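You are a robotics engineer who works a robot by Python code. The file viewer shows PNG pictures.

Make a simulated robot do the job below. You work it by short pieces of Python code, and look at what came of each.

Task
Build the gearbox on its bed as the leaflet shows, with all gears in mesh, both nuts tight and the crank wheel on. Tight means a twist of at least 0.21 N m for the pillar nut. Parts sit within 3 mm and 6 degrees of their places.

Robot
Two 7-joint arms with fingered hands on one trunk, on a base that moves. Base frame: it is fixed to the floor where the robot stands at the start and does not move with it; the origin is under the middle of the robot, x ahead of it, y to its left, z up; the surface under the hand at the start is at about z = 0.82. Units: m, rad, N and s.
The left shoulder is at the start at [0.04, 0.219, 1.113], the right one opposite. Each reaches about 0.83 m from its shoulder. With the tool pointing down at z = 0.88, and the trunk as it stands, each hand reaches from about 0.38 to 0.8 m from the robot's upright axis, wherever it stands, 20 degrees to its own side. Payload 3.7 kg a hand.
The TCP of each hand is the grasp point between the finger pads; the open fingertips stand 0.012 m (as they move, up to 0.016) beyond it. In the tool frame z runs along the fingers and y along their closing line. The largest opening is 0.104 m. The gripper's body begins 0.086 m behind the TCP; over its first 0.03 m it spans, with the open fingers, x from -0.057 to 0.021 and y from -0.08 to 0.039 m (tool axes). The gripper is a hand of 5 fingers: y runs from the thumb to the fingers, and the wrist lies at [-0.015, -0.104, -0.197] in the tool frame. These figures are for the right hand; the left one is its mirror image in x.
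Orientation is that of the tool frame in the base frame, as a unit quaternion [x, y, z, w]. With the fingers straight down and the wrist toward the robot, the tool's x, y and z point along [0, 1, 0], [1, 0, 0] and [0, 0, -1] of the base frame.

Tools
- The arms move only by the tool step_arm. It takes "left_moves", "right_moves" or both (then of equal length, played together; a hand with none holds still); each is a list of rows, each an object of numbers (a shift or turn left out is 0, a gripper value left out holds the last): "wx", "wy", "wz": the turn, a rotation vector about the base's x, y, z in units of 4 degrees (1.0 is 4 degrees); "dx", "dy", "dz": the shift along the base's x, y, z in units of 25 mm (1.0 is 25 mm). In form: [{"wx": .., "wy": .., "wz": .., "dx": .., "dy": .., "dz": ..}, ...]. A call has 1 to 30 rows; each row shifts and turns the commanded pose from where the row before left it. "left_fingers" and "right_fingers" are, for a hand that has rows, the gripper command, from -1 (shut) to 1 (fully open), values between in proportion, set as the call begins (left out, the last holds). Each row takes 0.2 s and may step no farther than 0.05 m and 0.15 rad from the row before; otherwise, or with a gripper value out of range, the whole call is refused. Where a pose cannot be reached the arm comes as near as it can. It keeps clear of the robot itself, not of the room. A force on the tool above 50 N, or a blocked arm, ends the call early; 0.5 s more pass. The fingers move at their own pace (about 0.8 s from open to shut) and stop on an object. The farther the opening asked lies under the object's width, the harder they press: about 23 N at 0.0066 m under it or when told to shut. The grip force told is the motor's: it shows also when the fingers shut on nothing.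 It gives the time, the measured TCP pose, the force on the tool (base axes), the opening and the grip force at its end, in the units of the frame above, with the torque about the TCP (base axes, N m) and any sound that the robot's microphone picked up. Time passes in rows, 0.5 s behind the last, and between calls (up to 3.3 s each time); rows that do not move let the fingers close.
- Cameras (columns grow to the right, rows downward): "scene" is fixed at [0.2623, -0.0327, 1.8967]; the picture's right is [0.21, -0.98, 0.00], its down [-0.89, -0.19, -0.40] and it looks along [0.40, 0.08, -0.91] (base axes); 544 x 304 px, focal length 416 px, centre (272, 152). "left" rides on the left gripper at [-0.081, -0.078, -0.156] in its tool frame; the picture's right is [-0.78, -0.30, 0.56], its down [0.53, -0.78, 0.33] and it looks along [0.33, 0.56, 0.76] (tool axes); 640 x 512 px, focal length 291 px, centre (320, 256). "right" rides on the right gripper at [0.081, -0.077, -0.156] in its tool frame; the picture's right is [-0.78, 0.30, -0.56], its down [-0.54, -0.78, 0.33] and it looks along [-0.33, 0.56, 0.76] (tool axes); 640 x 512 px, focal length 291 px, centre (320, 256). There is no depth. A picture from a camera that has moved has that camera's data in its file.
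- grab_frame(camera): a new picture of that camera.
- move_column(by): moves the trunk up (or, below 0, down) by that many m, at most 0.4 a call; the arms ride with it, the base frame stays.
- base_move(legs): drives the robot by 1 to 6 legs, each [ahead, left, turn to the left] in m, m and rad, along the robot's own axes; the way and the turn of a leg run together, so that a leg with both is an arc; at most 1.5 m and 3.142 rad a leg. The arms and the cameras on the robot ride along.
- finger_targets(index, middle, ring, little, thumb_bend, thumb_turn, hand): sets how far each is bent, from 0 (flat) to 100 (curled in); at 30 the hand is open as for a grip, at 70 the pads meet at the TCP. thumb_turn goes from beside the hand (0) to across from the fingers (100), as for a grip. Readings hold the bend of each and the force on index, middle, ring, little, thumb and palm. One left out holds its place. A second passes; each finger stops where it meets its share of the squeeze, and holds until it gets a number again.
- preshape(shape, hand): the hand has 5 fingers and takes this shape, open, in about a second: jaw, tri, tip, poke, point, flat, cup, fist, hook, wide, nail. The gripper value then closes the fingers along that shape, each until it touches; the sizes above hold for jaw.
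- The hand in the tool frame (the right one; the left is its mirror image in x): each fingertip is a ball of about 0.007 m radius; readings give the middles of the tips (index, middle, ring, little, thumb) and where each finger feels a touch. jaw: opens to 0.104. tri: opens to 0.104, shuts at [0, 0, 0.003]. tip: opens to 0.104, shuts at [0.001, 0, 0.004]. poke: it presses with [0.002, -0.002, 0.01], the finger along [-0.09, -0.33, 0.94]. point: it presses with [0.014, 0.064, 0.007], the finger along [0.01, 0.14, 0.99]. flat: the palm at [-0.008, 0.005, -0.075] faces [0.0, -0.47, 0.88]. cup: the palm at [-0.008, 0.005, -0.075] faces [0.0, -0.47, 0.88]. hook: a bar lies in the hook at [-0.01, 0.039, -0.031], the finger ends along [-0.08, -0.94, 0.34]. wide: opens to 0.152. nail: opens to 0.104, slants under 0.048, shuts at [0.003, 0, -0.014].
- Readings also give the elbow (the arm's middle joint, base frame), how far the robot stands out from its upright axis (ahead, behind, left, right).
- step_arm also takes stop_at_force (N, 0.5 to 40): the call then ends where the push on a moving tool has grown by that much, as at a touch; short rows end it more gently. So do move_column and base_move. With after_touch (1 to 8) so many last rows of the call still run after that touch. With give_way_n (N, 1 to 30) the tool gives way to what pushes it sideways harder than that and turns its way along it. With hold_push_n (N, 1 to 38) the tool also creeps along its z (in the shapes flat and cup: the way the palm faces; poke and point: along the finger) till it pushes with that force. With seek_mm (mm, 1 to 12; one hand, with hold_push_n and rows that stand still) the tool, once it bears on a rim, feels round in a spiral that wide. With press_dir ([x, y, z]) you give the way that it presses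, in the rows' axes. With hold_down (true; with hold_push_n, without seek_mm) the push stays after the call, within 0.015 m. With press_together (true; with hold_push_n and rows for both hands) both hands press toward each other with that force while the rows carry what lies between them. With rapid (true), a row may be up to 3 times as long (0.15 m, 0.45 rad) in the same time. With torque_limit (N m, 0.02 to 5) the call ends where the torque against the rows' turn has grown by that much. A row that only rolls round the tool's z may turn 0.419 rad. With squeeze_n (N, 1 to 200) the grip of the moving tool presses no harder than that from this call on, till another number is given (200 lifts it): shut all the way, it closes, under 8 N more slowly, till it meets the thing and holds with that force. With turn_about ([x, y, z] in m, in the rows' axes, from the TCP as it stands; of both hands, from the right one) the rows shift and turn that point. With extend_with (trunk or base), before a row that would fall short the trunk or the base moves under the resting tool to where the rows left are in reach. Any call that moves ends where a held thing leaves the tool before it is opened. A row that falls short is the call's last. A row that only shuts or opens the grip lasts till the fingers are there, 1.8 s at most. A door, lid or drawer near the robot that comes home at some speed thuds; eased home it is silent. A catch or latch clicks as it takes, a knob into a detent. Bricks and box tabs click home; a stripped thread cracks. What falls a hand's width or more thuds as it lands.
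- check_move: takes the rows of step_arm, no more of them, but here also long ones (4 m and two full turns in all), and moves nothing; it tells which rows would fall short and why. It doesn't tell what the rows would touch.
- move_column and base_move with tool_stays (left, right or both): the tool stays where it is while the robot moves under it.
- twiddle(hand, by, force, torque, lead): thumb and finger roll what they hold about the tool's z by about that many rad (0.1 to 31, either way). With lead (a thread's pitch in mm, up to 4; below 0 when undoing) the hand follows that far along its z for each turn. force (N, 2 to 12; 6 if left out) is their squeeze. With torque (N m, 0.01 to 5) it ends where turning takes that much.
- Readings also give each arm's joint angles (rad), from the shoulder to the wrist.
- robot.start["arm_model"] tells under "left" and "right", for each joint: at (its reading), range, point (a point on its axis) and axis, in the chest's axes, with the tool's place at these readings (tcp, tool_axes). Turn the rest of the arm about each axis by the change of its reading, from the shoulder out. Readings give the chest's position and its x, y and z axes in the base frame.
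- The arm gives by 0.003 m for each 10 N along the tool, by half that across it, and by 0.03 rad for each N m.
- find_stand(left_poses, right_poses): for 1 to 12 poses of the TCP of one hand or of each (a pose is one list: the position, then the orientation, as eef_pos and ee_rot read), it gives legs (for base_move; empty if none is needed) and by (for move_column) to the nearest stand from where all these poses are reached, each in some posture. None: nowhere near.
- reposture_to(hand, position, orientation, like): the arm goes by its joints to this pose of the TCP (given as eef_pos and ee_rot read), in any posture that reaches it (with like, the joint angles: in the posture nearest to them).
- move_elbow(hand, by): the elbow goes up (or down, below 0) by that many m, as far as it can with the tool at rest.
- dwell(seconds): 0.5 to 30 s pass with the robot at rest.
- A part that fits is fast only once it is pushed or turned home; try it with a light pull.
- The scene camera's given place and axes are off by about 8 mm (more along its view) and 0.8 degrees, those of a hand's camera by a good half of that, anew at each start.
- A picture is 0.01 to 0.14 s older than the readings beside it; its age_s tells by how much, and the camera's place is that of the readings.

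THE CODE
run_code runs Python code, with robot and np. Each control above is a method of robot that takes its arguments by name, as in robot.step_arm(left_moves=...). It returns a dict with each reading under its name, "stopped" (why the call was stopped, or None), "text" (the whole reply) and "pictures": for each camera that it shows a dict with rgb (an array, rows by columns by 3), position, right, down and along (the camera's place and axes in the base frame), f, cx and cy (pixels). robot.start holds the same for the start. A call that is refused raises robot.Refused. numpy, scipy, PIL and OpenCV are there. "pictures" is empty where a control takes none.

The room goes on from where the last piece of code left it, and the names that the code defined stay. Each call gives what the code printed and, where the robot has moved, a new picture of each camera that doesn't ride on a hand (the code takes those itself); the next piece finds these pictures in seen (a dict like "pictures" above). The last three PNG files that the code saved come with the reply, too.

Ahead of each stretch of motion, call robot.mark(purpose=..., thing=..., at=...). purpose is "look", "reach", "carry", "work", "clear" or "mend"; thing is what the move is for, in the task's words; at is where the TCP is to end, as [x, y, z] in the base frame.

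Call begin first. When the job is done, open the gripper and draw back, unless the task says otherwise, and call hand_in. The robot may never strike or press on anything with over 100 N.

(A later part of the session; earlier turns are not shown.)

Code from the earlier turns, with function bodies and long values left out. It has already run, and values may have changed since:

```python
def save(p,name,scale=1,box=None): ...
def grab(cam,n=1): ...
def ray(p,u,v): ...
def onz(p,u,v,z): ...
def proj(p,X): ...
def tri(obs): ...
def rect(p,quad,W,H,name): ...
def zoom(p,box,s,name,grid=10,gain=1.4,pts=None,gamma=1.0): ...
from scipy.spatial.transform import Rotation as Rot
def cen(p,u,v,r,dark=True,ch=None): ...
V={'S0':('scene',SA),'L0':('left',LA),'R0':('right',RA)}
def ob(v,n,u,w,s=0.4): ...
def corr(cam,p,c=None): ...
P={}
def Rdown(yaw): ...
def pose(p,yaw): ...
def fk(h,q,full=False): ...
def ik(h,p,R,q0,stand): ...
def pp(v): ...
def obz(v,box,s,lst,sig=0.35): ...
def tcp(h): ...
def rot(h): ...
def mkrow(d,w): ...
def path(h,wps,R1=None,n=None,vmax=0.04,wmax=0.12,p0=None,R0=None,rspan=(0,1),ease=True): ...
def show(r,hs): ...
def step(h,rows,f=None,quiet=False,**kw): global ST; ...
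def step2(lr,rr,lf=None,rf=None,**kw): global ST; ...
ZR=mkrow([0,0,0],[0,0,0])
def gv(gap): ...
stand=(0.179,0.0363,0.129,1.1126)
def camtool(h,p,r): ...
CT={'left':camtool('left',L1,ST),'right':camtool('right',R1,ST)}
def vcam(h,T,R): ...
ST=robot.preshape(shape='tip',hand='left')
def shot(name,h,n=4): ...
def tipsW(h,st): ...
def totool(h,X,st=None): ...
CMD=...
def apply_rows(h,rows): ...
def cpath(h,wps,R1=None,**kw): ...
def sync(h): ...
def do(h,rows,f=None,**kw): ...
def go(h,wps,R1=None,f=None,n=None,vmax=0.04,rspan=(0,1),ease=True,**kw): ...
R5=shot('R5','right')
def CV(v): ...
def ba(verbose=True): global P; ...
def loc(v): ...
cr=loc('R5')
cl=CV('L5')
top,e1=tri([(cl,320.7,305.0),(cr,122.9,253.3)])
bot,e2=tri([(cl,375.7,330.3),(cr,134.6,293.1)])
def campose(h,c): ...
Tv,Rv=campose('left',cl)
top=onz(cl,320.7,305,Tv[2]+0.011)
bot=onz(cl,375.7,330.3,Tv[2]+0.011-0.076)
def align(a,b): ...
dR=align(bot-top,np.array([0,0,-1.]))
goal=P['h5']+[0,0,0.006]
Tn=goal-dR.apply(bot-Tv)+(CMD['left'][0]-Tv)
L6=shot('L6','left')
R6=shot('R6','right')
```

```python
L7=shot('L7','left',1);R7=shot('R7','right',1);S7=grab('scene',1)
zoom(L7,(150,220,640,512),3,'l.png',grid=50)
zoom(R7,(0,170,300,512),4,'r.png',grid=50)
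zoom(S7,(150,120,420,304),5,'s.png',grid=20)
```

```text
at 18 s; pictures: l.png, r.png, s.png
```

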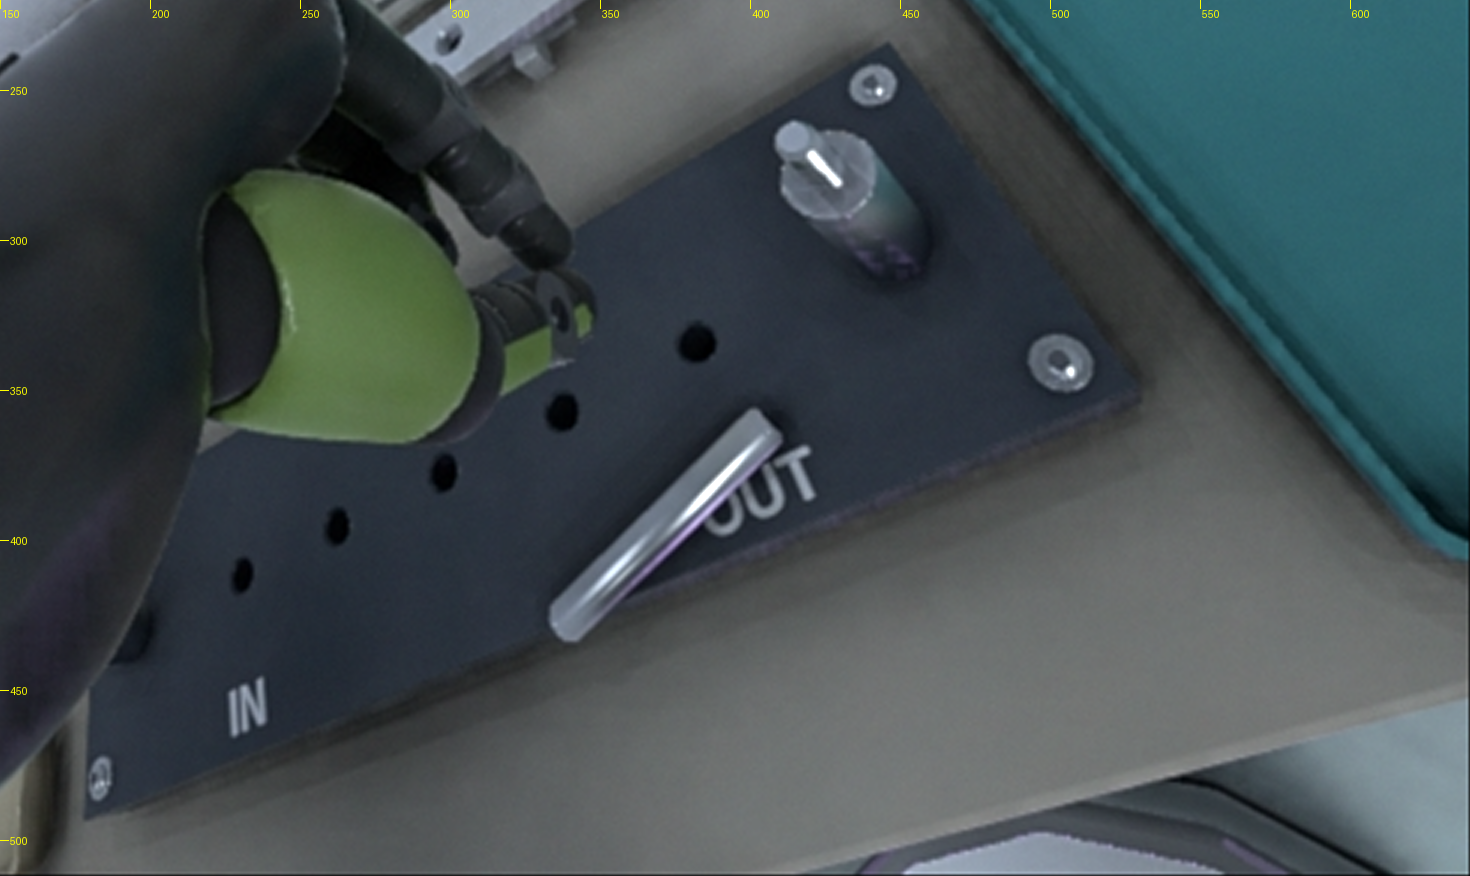

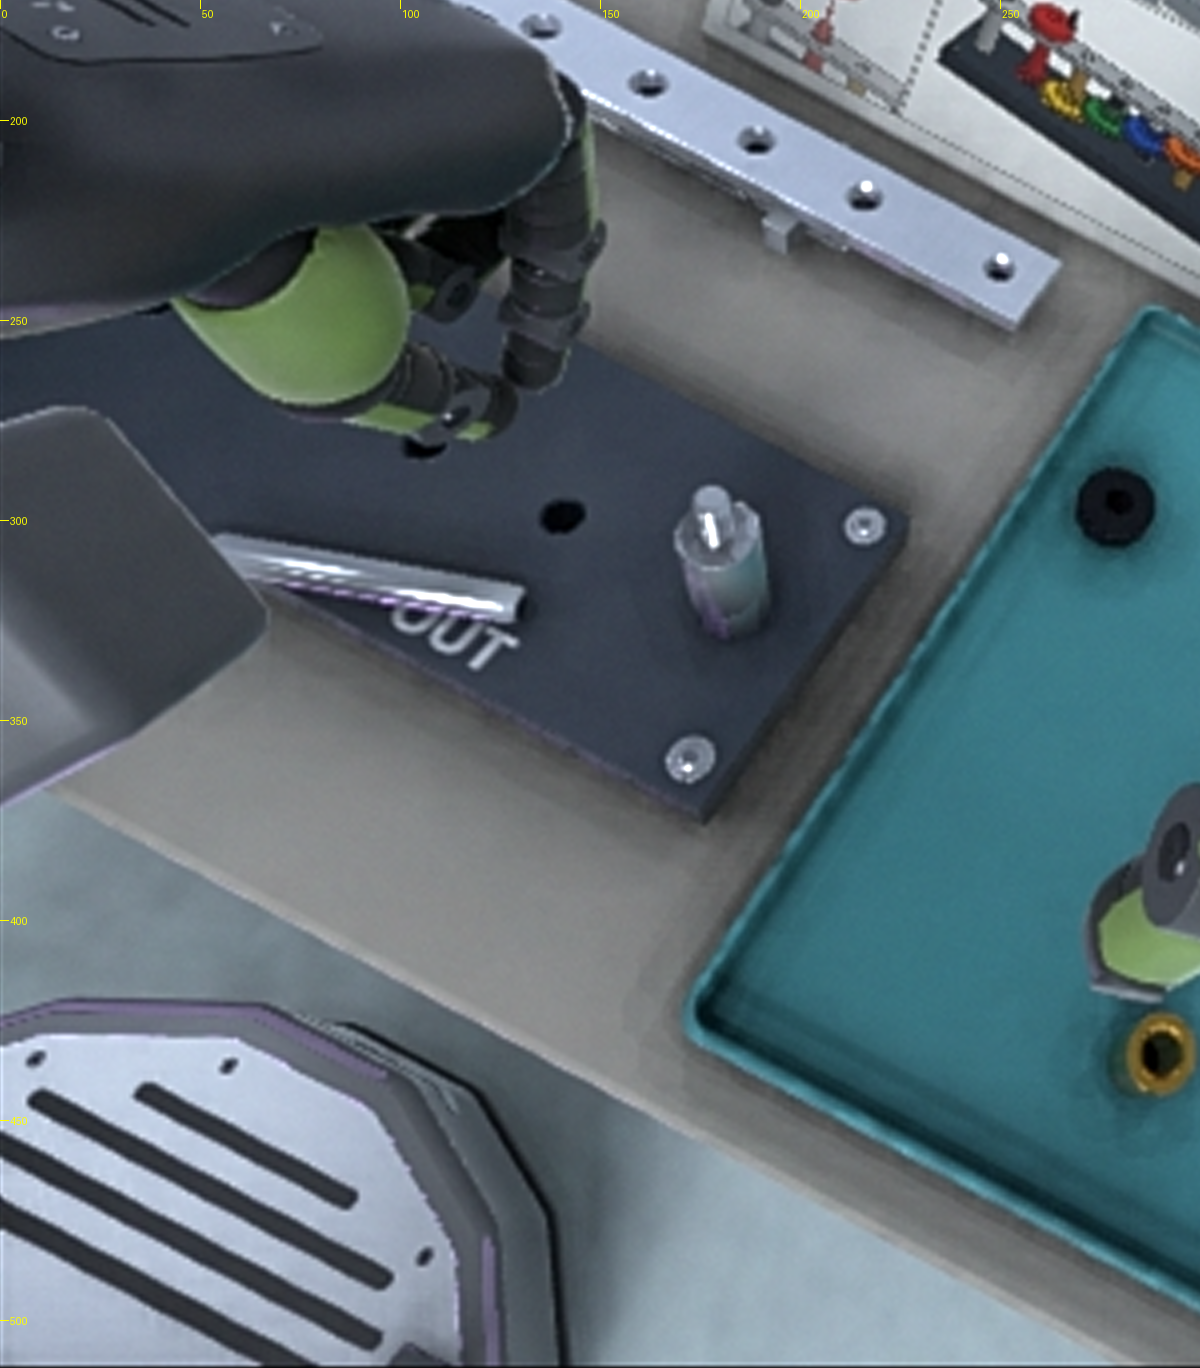

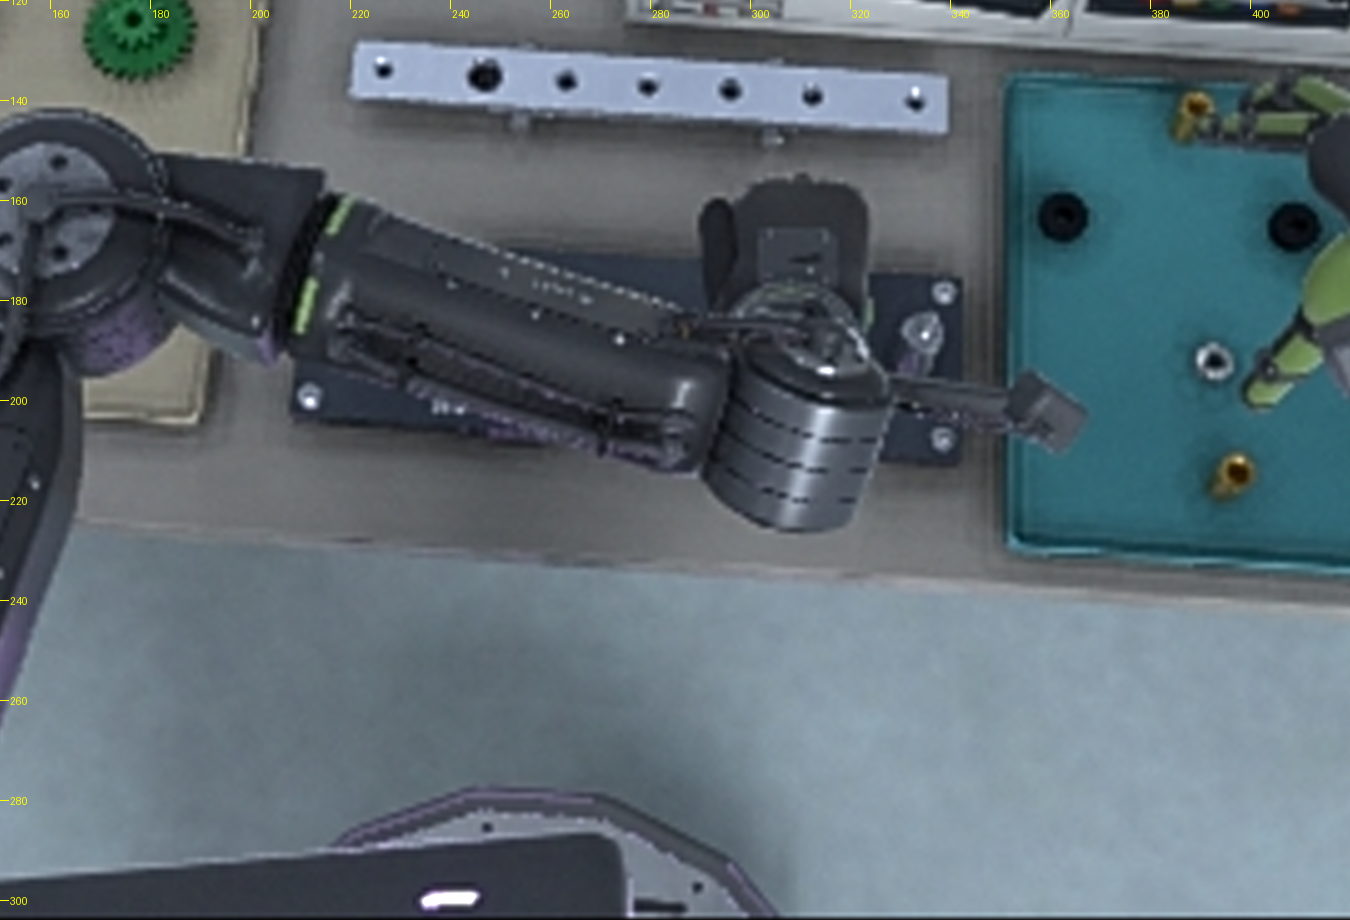

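```python
L7=shot('L7','left',5)
def autoloc(v,dark=(),bright=(),rmm=0.0075,shift=(0,0)):
    c=CV(v);p=V[v][1]
    for lst,dk in [(dark,True),(bright,False)]:
        for n in lst:
            u=proj(c,P[n])+shift;w=(P[n]-c['position'])@c['along'];rp=291*rmm/w*(1 if dk else 1.35)+1.5
            ob(v,n,*cen(p,u[0],u[1],rp,dk),0.3)
    return loc(v)
cl=autoloc('L7',['h1','h2','h3','h4','h5'],['bs3','bs4'],shift=(3,0))
zoom(L7,(320,340,430,445),10,'a.png',gain=1.8)
zb=P['h5'][2]
a=onz(cl,150+768/3,220+424/3,zb+0.005);b=onz(cl,150+563/3,220+630/3,zb+0.005);print(a,b,np.linalg.norm(a-b),np.degrees(np.arctan2(*(b-a)[[1,0]])))
print(campose('left',cl)[0],CMD['left'][0])
print(onz(cl,150+1137/3,220+385/3,zb),onz(cl,150+85/3,220+815/3,zb))
```

```text
L7 loc [-1.4  0.6  0.6 -0.9 -2.6  0.4] res {'h1': 0.1, 'h2': 0.1, 'h3': 0.1, 'h4': 0.1, 'h5': 0.3, 'bs3': 0.1, 'bs4': 0.1}
[ 0.5847225  -0.07192404  0.84875542] [ 0.55206217 -0.00500736  0.84875542] 0.07446166371940834 116.01582448002014
[ 0.61154796 -0.05627467  0.9159021 ] [ 0.61215469 -0.05732963  0.91405684]
[ 0.57259456 -0.1466585   0.84375542] [0.52974017 0.19751985 0.84375542]
at 18 s; pictures: a.png
```

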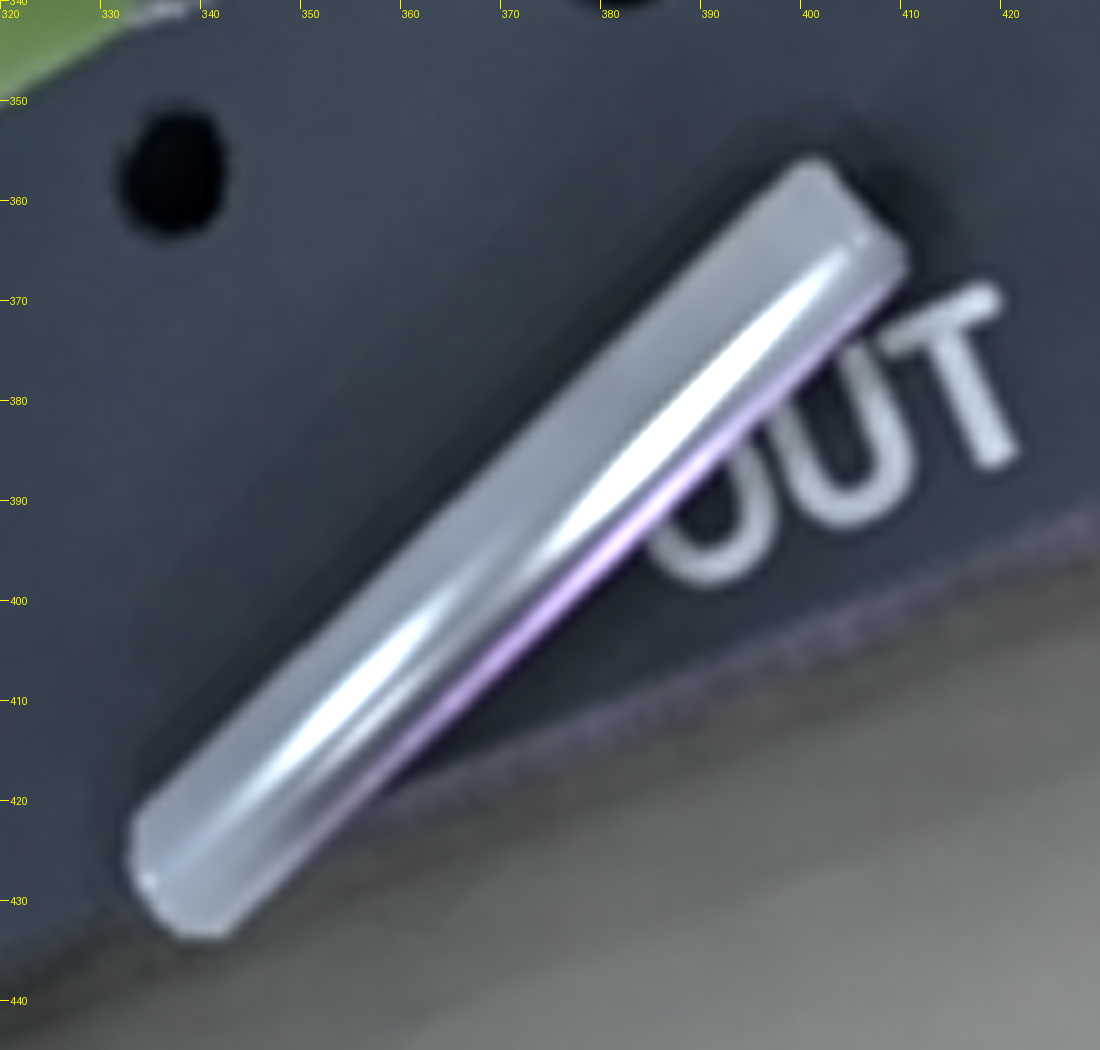

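```python
def Rside(yaw,tilt): return Rot.from_euler('z',yaw,degrees=True)*Rot.from_euler('x',-tilt,degrees=True)*Rdown(0)
for yaw in [7,26,40]:
    for tilt in [70,90]:
        T=P['h5']+[0,0,0.065]
        q,e,er,m=ik('left',T,Rside(yaw,tilt),ST['left_joint angles'],stand)
        _,_,pts,_=fk('left',q,True);W=Rot.from_euler('z',stand[2]).apply(pts)+[stand[0],stand[1],stand[3]]
        print(yaw,tilt,round(e,4),q.round(2),m.min().round(2),'elbow',W[3].round(2),'wrist',W[5].round(2))
        rows=cpath('left',[[0.58,-0.063,0.96]],Rdown(26))+path('left',[T],Rside(yaw,tilt),p0=[0.58,-0.063,0.96],R0=Rdown(26))
        print(robot.check_move(left_moves=rows)['text'].split('\n')[0])
```

```text
7 70 0.0 [ 0.59  0.32 -1.05  2.02  0.21 -0.76  1.85] 0.5 elbow [0.35 0.36 0.86] wrist [0.48 0.12 0.96]
every row is in reach
7 90 0.0 [ 0.28  0.22 -0.84  1.89  0.38 -0.33  1.56] 0.62 elbow [0.28 0.32 0.82] wrist [0.48 0.13 0.89]
every row is in reach
26 70 0.0 [ 0.53  0.2  -1.17  2.08 -0.3  -1.11  2.21] 0.44 elbow [0.35 0.32 0.85] wrist [0.43 0.07 0.96]
every row is in reach
26 90 0.0 [ 0.15  0.1  -0.92  1.96 -0.63 -0.54  2.32] 0.51 elbow [0.25 0.28 0.8 ] wrist [0.43 0.07 0.89]
every row is in reach
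40 70 0.0 [ 0.48  0.06 -1.24  2.03 -0.57 -1.36  2.31] 0.46 elbow [0.34 0.28 0.84] wrist [0.41 0.02 0.96]
every row is in reach
40 90 0.0 [ 0.14  0.02 -1.05  1.91 -1.03 -0.82  2.6 ] 0.41 elbow [0.24 0.25 0.8 ] wrist [0.4  0.03 0.89]
every row is in reach
at 18 s; pictures: scene
```

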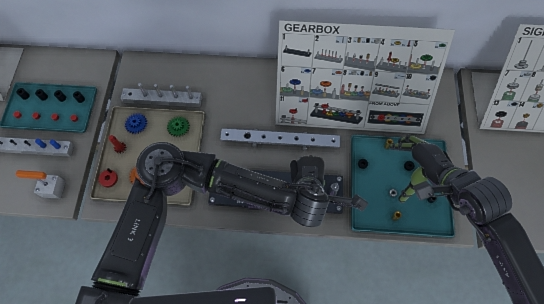

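```python
ax=(b-a)/np.linalg.norm(b-a);G=a+ax*0.011
robot.mark(purpose='mend',thing='shaft',at=[G[0],G[1],zb+0.02])
ST=robot.preshape(shape='nail',hand='left');print(ST['left_fingertips'],ST['left_finger_gap'])
r=go('left',[[G[0]+0.004,G[1],zb+0.05],[G[0],G[1]-0.001,zb+0.024]],Rdown(26),f=gv(0.021),n=7)
print(ST['left_fingertips'],ST['left_bend'])
L8=shot('L8','left');R8=shot('R8','right')
tw=tipsW('left',ST)[[0,4]]
zoom(L8,(220,220,480,440),5,'a.png',gain=1.8,pts=np.r_[pp('L8'),proj(CV('L8'),tw),proj(CV('L8'),np.array([a,b,G]))])
zoom(R8,(20,220,200,360),7,'b.png',gain=1.8)
```

```text
[[0.0, 0.0545, 0.0032], [0.008, -0.0038, -0.0472], [0.0254, -0.0075, -0.057], [0.0353, -0.0088, -0.0622], [-0.0002, -0.0574, 0.003]] 0.0958
t=20.6 stopped=None
 left p=[0.5795, -0.0658, 0.8694] rpy=[ 0.32 -0.07 25.83] F=[-0.3, 0.3, -0.4] T=[0.02, -0.02, -0.01] gap=0.0259 grip=3.3 ff=[0.0, 0.0, 0.1, 0.0, 0.0, 0.1] q=[ 1.5  -0.26 -1.67  1.58  0.95 -1.85  2.1 ]
  >> left joints allow a turn about the tool's z of: [3.491, -0.524]
  err [-0.4 -2.8  1.6]
[[-0.0018, 0.0182, -0.0141], [0.0088, -0.0039, -0.0469], [0.0258, -0.0067, -0.0547], [0.0353, -0.0088, -0.0622], [-0.0021, -0.0198, -0.0144]] [72.0, 93.0, 95.0, 96.0, 50.0, 100.0]
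at 21 s; pictures: scene, a.png, b.png
```

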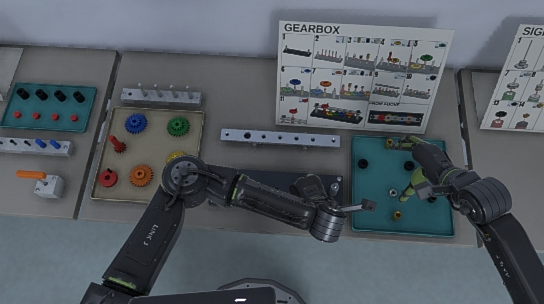

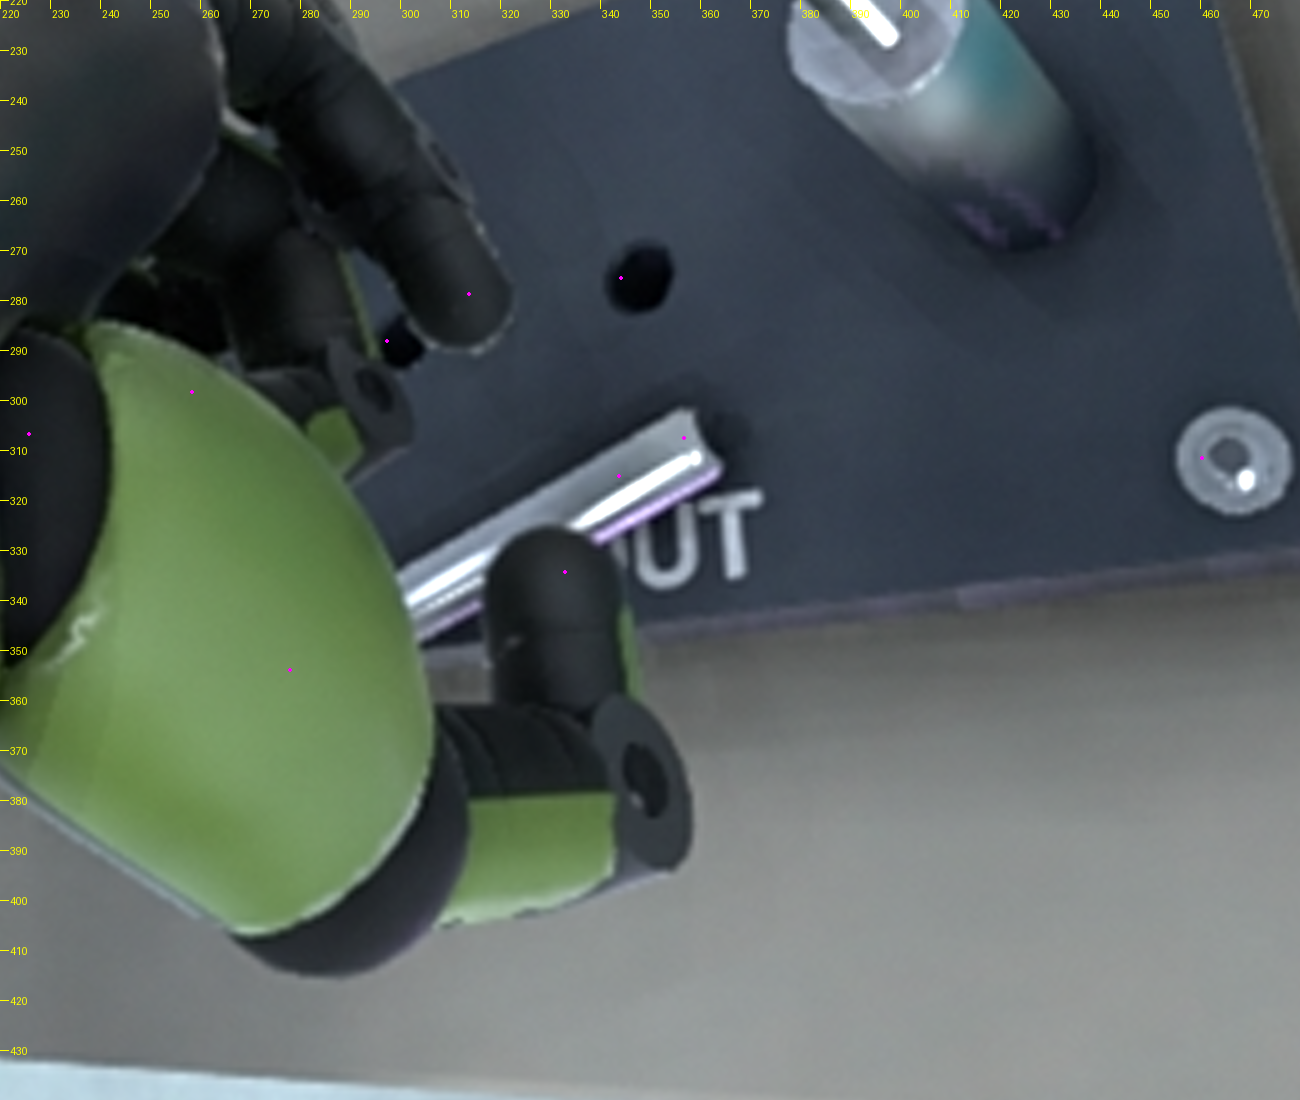

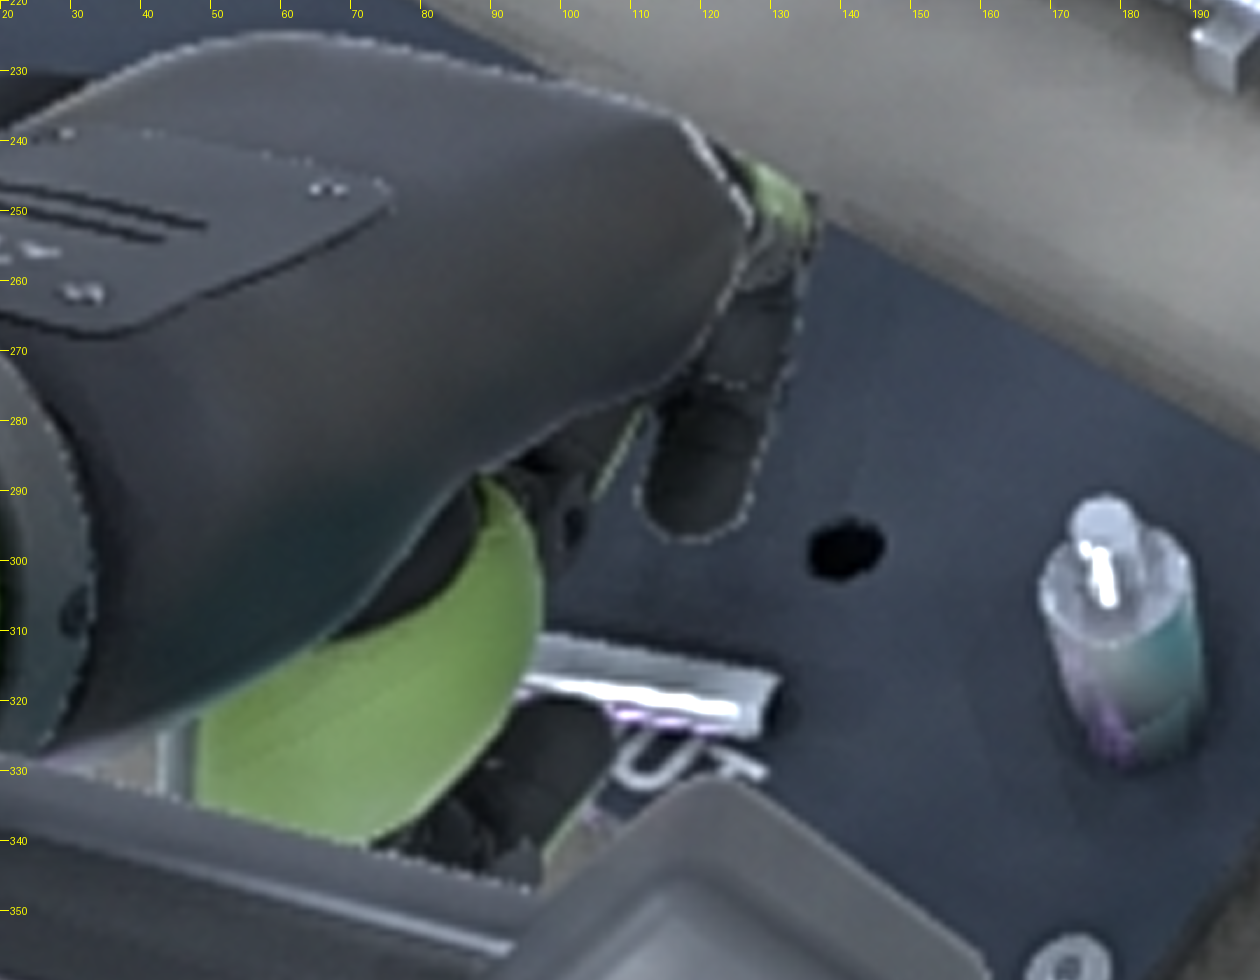

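```python
obz('L8',(220,220),5,[('bs4',1234,461)],0.3)
cl=autoloc('L8',['h5'],[],shift=(3,0))
Tv,Rv=campose('left',cl);print(Tv,CMD['left'][0])
fi=onz(cl,220+460/5,220+298/5,Tv[2]+0.0141);ft=onz(cl,220+552/5,220+594/5,Tv[2]+0.0144)
a2=onz(cl,220+703/5,220+440/5,zb+0.005);print(fi,ft,(fi+ft)/2,a2,a,G)
mid=(fi+ft)/2;G=a2+ax*0.011
d=G-mid;d[2]=0;print(d)
T=CMD['left'][0]+d;T[2]=zb+0.004
robot.mark(purpose='mend',thing='shaft',at=[T[0],T[1],zb-0.007])
r=go('left',[T],n=3,f=gv(0.019))
r=go('left',[T+[0,0,-0.018]],n=6,ease=False,stop_at_force=2.5)
print(ST['left_fingertips'])
L9=shot('L9','left')
zoom(L9,(260,240,400,380),8,'a.png',gain=1.8)
```

```text
L8 loc [-2.2 -0.   1.5  0.6 -2.7  0.9] res {'bs4': 0.1, 'h5': 0.1}
[ 0.5787967  -0.06233261  0.87041801] [ 0.57989768 -0.06303864  0.86775542]
[ 0.59658452 -0.05562832  0.88451801] [ 0.56063644 -0.07227329  0.88481801] [ 0.57861048 -0.06395081  0.88466801] [ 0.5849416  -0.07158808  0.84875542] [ 0.5847225  -0.07192404  0.84875542] [ 0.57989768 -0.06203864  0.84875542]
[0.0015063  0.00224813 0.        ]
t=21.5 stopped=None
 left p=[0.5789, -0.062, 0.8478] rpy=[ 0.32 -0.07 25.73] F=[0.0, 0.0, 0.1] T=[0.01, 0.0, 0.01] gap=0.0181 grip=0.1 ff=[0.1, 0.0, 0.0, 0.0, 0.0, 0.0] q=[ 1.46 -0.25 -1.7   1.57  0.92 -1.82  2.11]
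  >> left joints allow a turn about the tool's z of: [3.316, -0.524]
  err [-2.5 -1.2  0. ]
t=23.5 stopped=stopped in row 6 (left hand): the force on the tool changed by as much as was asked; the commanded pose now lies on the row's line, as far along as the tool got
 left p=[0.5816, -0.0626, 0.8333] rpy=[ 0.32 -0.07 26.15] F=[-0.1, -0.4, 0.7] T=[-0.01, -0.01, 0.04] gap=0.0189 grip=0.1 ff=[0.6, 0.1, 0.0, 0.1, 0.3, 0.0] q=[ 1.4  -0.25 -1.69  1.56  0.85 -1.84  2.09]
  >> left_touch: [[-0.006, 0.0134, -0.0076], -, -, -, -]
  >> left joints allow a turn about the tool's z of: [3.316, -0.524]
  >> stopped in row 6 (left hand): the force on the tool changed by as much as was asked; the commanded pose now lies on the row's line, as far along as the tool got
  err [0. 0. 0.]
[[-0.003, 0.0167, -0.0146], [0.0088, -0.0039, -0.0469], [0.0252, -0.0073, -0.0553], [0.0362, -0.0081, -0.0624], [-0.0029, -0.0171, -0.0152]]
at 23 s; pictures: scene, a.png
```

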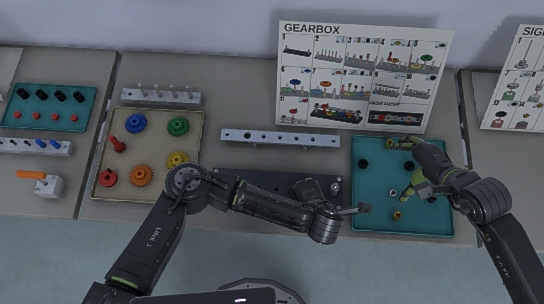

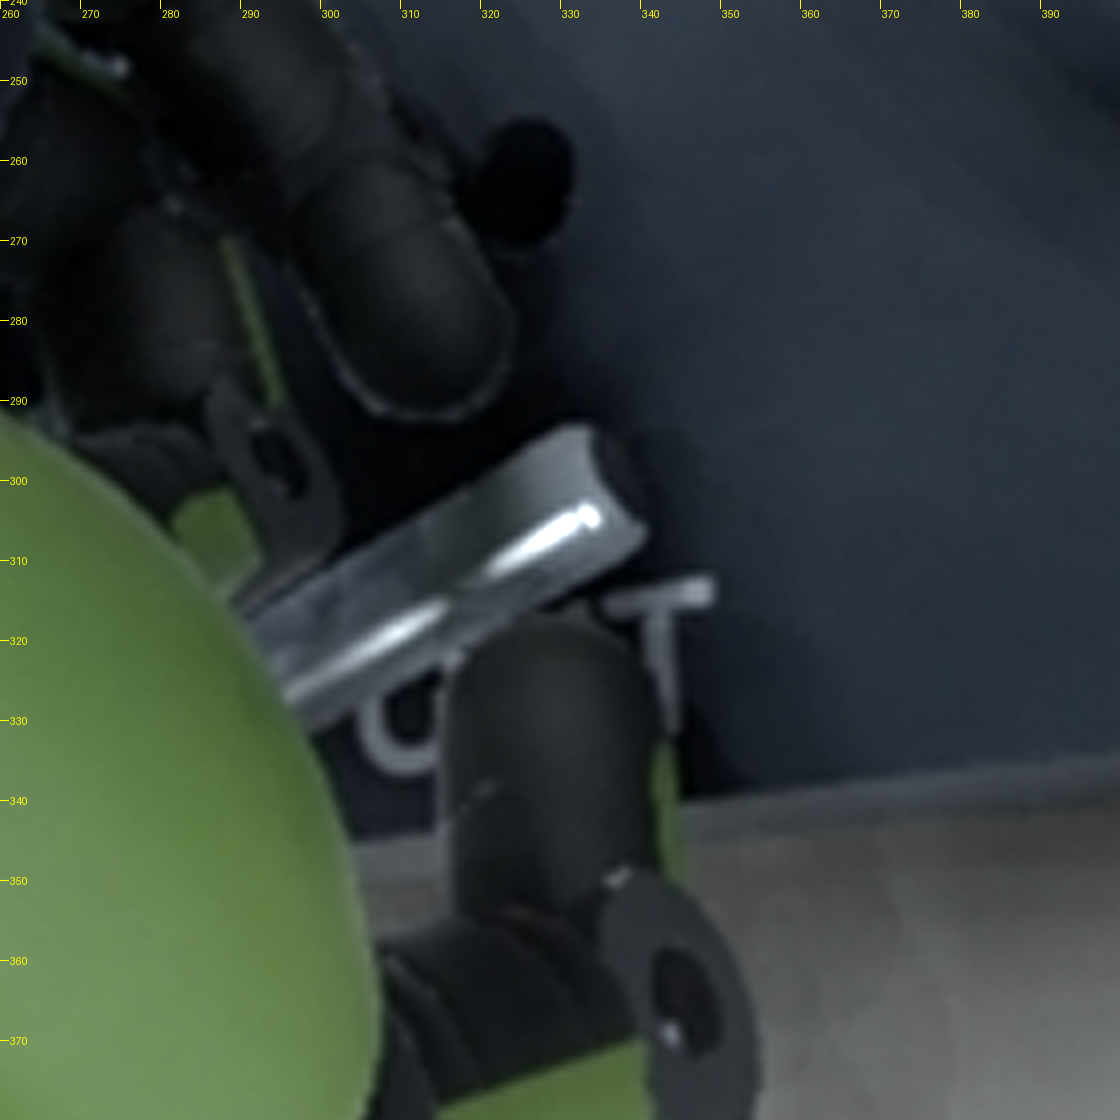

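```python
CMD['left']=[np.array([T[0],T[1],0.8333]),Rdown(26)]
def do(h,rows,f=None,**kw):
    p0=CMD[h][0].copy();R0=CMD[h][1]
    r=step(h,rows,f,**kw)
    if r['stopped'] and 'seek_mm' not in kw and 'give_way_n' not in kw:
        # commanded pose lies on the rows' line, as far as the tool got
        best=None;p,R=p0,R0
        for w in rows:
            d=0.025*np.array([w['dx'],w['dy'],w['dz']]);rv=np.radians(4*np.array([w['wx'],w['wy'],w['wz']]))
            for s in np.linspace(0,1,21):
                pp_=p+s*d;RR=Rot.from_rotvec(s*rv)*R;e=np.linalg.norm(pp_-tcp(h))+0.1*(RR*rot(h).inv()).magnitude()
                if best is None or e<best[0]: best=(e,pp_,RR)
            p=p+d;R=Rot.from_rotvec(rv)*R
        CMD[h]=[best[1],best[2]]
    elif 'seek_mm' in kw or 'give_way_n' in kw: sync(h)
    else: apply_rows(h,rows)
    if 'hold_push_n' in kw and 'seek_mm' not in kw:
        z=np.array(kw['press_dir'],float) if 'press_dir' in kw else CMD[h][1].apply([0,0,1]);CMD[h][0]=CMD[h][0]+z*((tcp(h)-CMD[h][0])@z)
    if not kw.get('quiet'): print('  err',((tcp(h)-CMD[h][0])*1000).round(1))
    return r
robot.mark(purpose='mend',thing='shaft',at=CMD['left'][0].tolist())
r=do('left',[ZR]*6,-1,squeeze_n=5,hold_push_n=3)
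print(ST['left_fingertips'])
L9=shot('L9','left',2)
zoom(L9,(260,240,400,380),8,'a.png',gain=1.8)
```

```text
t=25.5 stopped=None
 left p=[0.5816, -0.0625, 0.8328] rpy=[ 0.16 -0.04 26.15] F=[-0.6, 0.3, 2.2] T=[0.0, -0.01, 0.0] gap=0.0065 grip=5.5 ff=[6.5, 0.1, 0.0, 0.0, 3.6, 0.0] q=[ 1.4  -0.25 -1.7   1.56  0.85 -1.84  2.09]
  >> left_mean force: [0.57, 0.1, 2.22]
  >> left_touch: [[-0.0052, 0.0076, -0.0108], -, -, -, [-0.0038, -0.0057, -0.014]]
  >> right_mean force: [0.09, -0.18, -0.3]
  >> left joints allow a turn about the tool's z of: [3.316, -0.524]
  err [ 0.2 -1.7  0. ]
[[-0.0039, 0.0082, -0.0138], [0.0089, -0.0041, -0.056], [0.0246, -0.0057, -0.0631], [0.0356, -0.0073, -0.069], [-0.0035, -0.0115, -0.0159]]
at 26 s; pictures: scene, a.png
```

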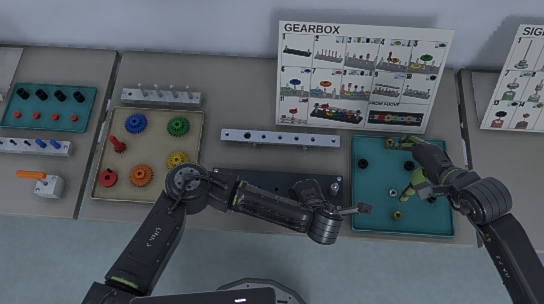

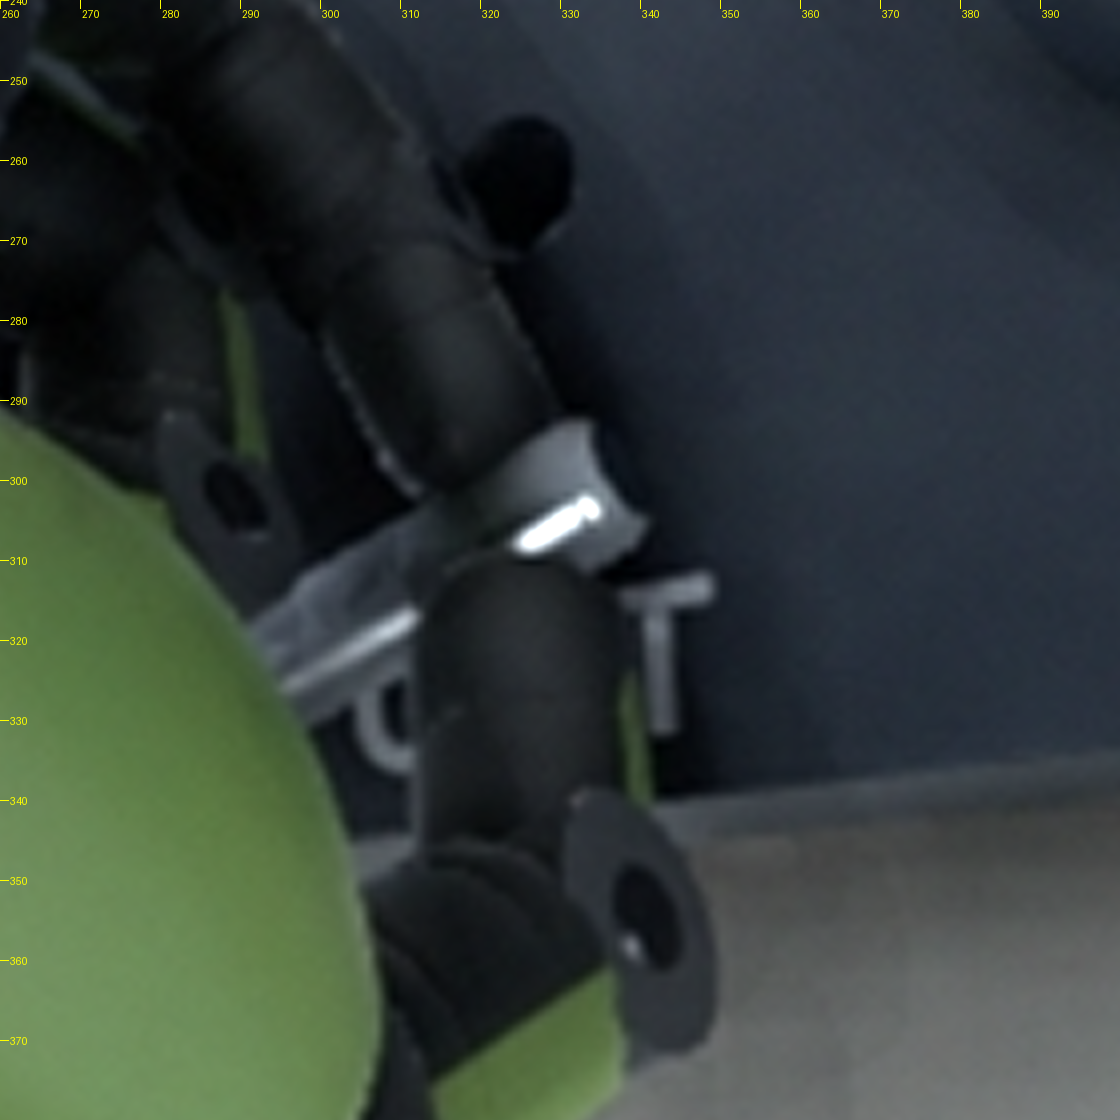

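```python
c=CMD['left'][0].copy()
robot.mark(purpose='mend',thing='shaft',at=(c+[0.008,0.004,0.022]).tolist())
r=do('left',[mkrow([0,0,0.004],[0,0,0]),mkrow([0,0,0.006],[0,0,0]),mkrow([0.003,0.0015,0.006],[0,0,0]),mkrow([0.005,0.0025,0.006],[0,0,0])])
print(ST['left_fingertips'])
L9=shot('L9','left',1);R9=shot('R9','right',1)
zoom(L9,(240,240,400,400),6,'a.png',gain=1.8)
zoom(R9,(0,220,200,360),6,'b.png',gain=1.8)
```

```text
t=26.7 stopped=None
 left p=[0.5901, -0.0586, 0.853] rpy=[ 0.26  0.02 26.24] F=[-0.9, -0.4, -0.6] T=[-0.02, 0.0, -0.01] gap=0.0059 grip=4.7 ff=[3.5, 0.0, 0.0, 0.0, 3.6, 0.1] q=[ 1.43 -0.23 -1.65  1.56  0.87 -1.86  2.06]
  >> left_touch: [[-0.0038, 0.0034, -0.0117], -, -, -, [-0.0016, -0.0066, -0.0127]]
  >> left joints allow a turn about the tool's z of: [3.316, -0.524]
  err [ 0.7 -1.8 -1.8]
[[-0.0038, 0.0086, -0.0138], [0.0082, -0.0036, -0.0567], [0.0251, -0.006, -0.0642], [0.0359, -0.0066, -0.0691], [-0.0035, -0.0115, -0.0159]]
at 27 s; pictures: scene, a.png, b.png
```

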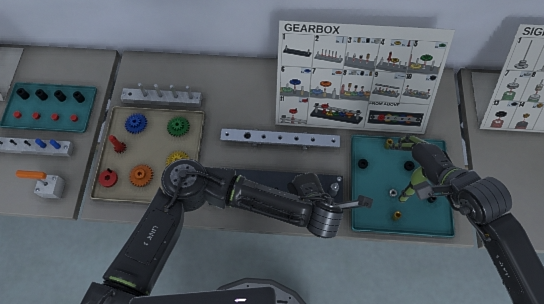

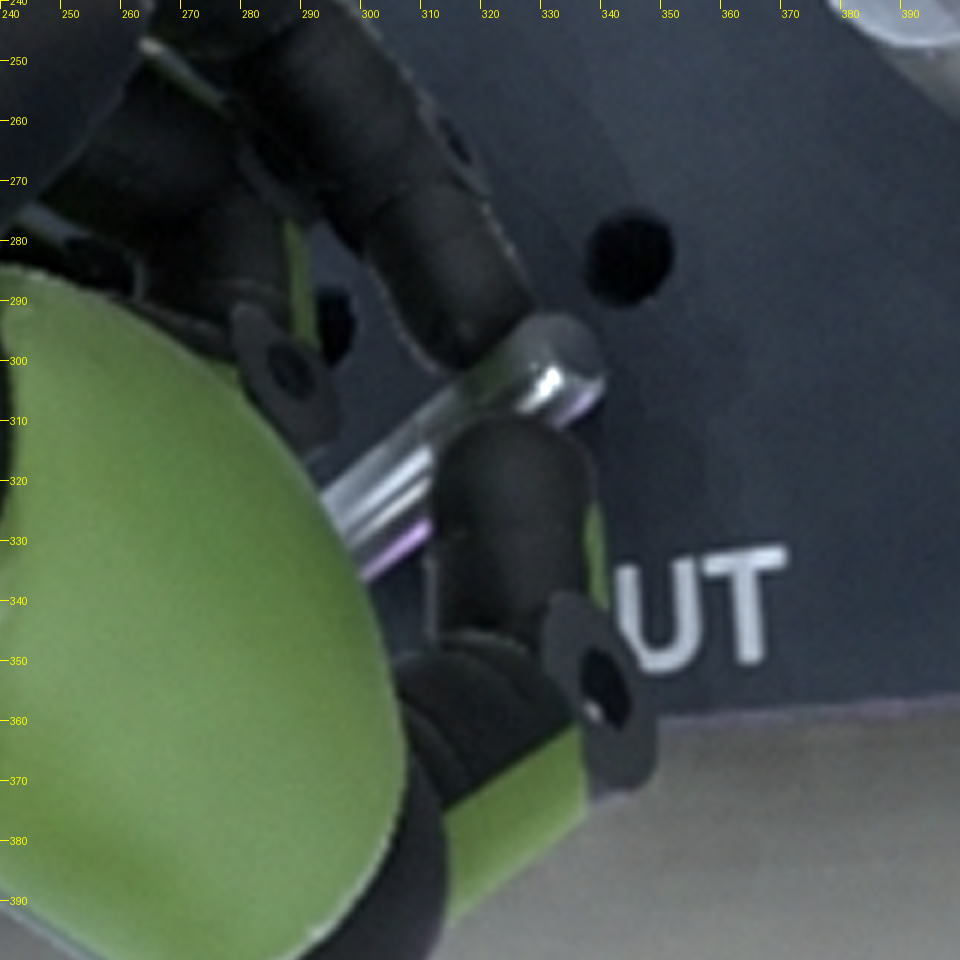

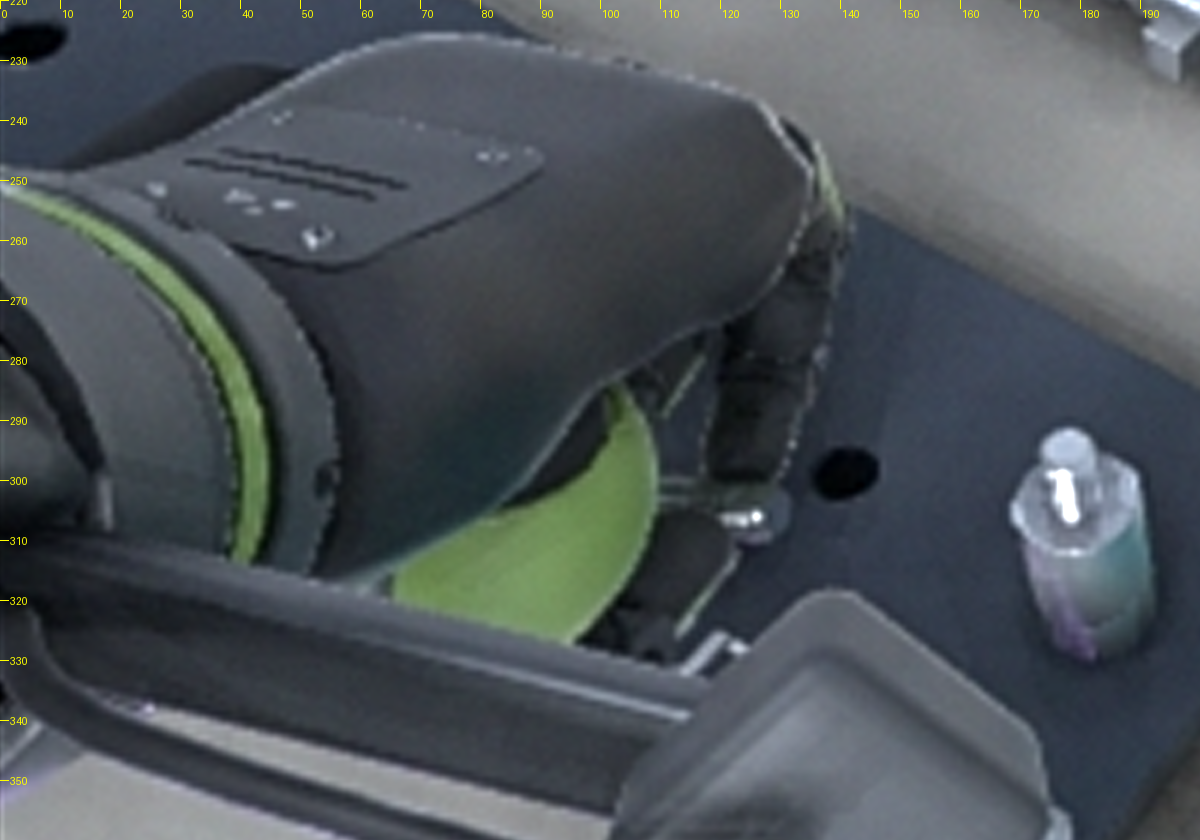

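```python
T=np.array([P['h5'][0],P['h5'][1]+0.002,0.903])
robot.mark(purpose='mend',thing='shaft',at=T.tolist())
r=go('left',[[0.596,-0.048,0.88],T],Rdown(15),n=8)
print(ST['left_fingertips'])
L9=shot('L9','left',2);R9=shot('R9','right',2)
zoom(L9,(280,260,440,400),7,'a.png',gain=1.8)
zoom(R9,(40,220,200,340),7,'b.png',gain=1.8)
```

```text
t=28.8 stopped=None
 left p=[0.6101, -0.0565, 0.902] rpy=[ 0.09  0.07 15.27] F=[-0.7, 0.0, -0.4] T=[-0.01, 0.04, -0.03] gap=0.0059 grip=5.2 ff=[3.4, 0.0, 0.0, 0.0, 3.5, 0.0] q=[ 1.52 -0.17 -1.57  1.6   0.9  -1.78  1.83]
  >> left_touch: [[-0.0025, 0.0025, -0.0122], -, -, -, [-0.0021, -0.0059, -0.0133]]
  >> left joints allow a turn about the tool's z of: [2.967, -0.698]
  err [-0.5 -0.6 -1. ]
[[-0.0038, 0.0086, -0.0138], [0.0082, -0.0036, -0.0567], [0.0251, -0.006, -0.0642], [0.0359, -0.0066, -0.0691], [-0.0035, -0.0115, -0.0159]]
at 29 s; pictures: scene, a.png, b.png
```

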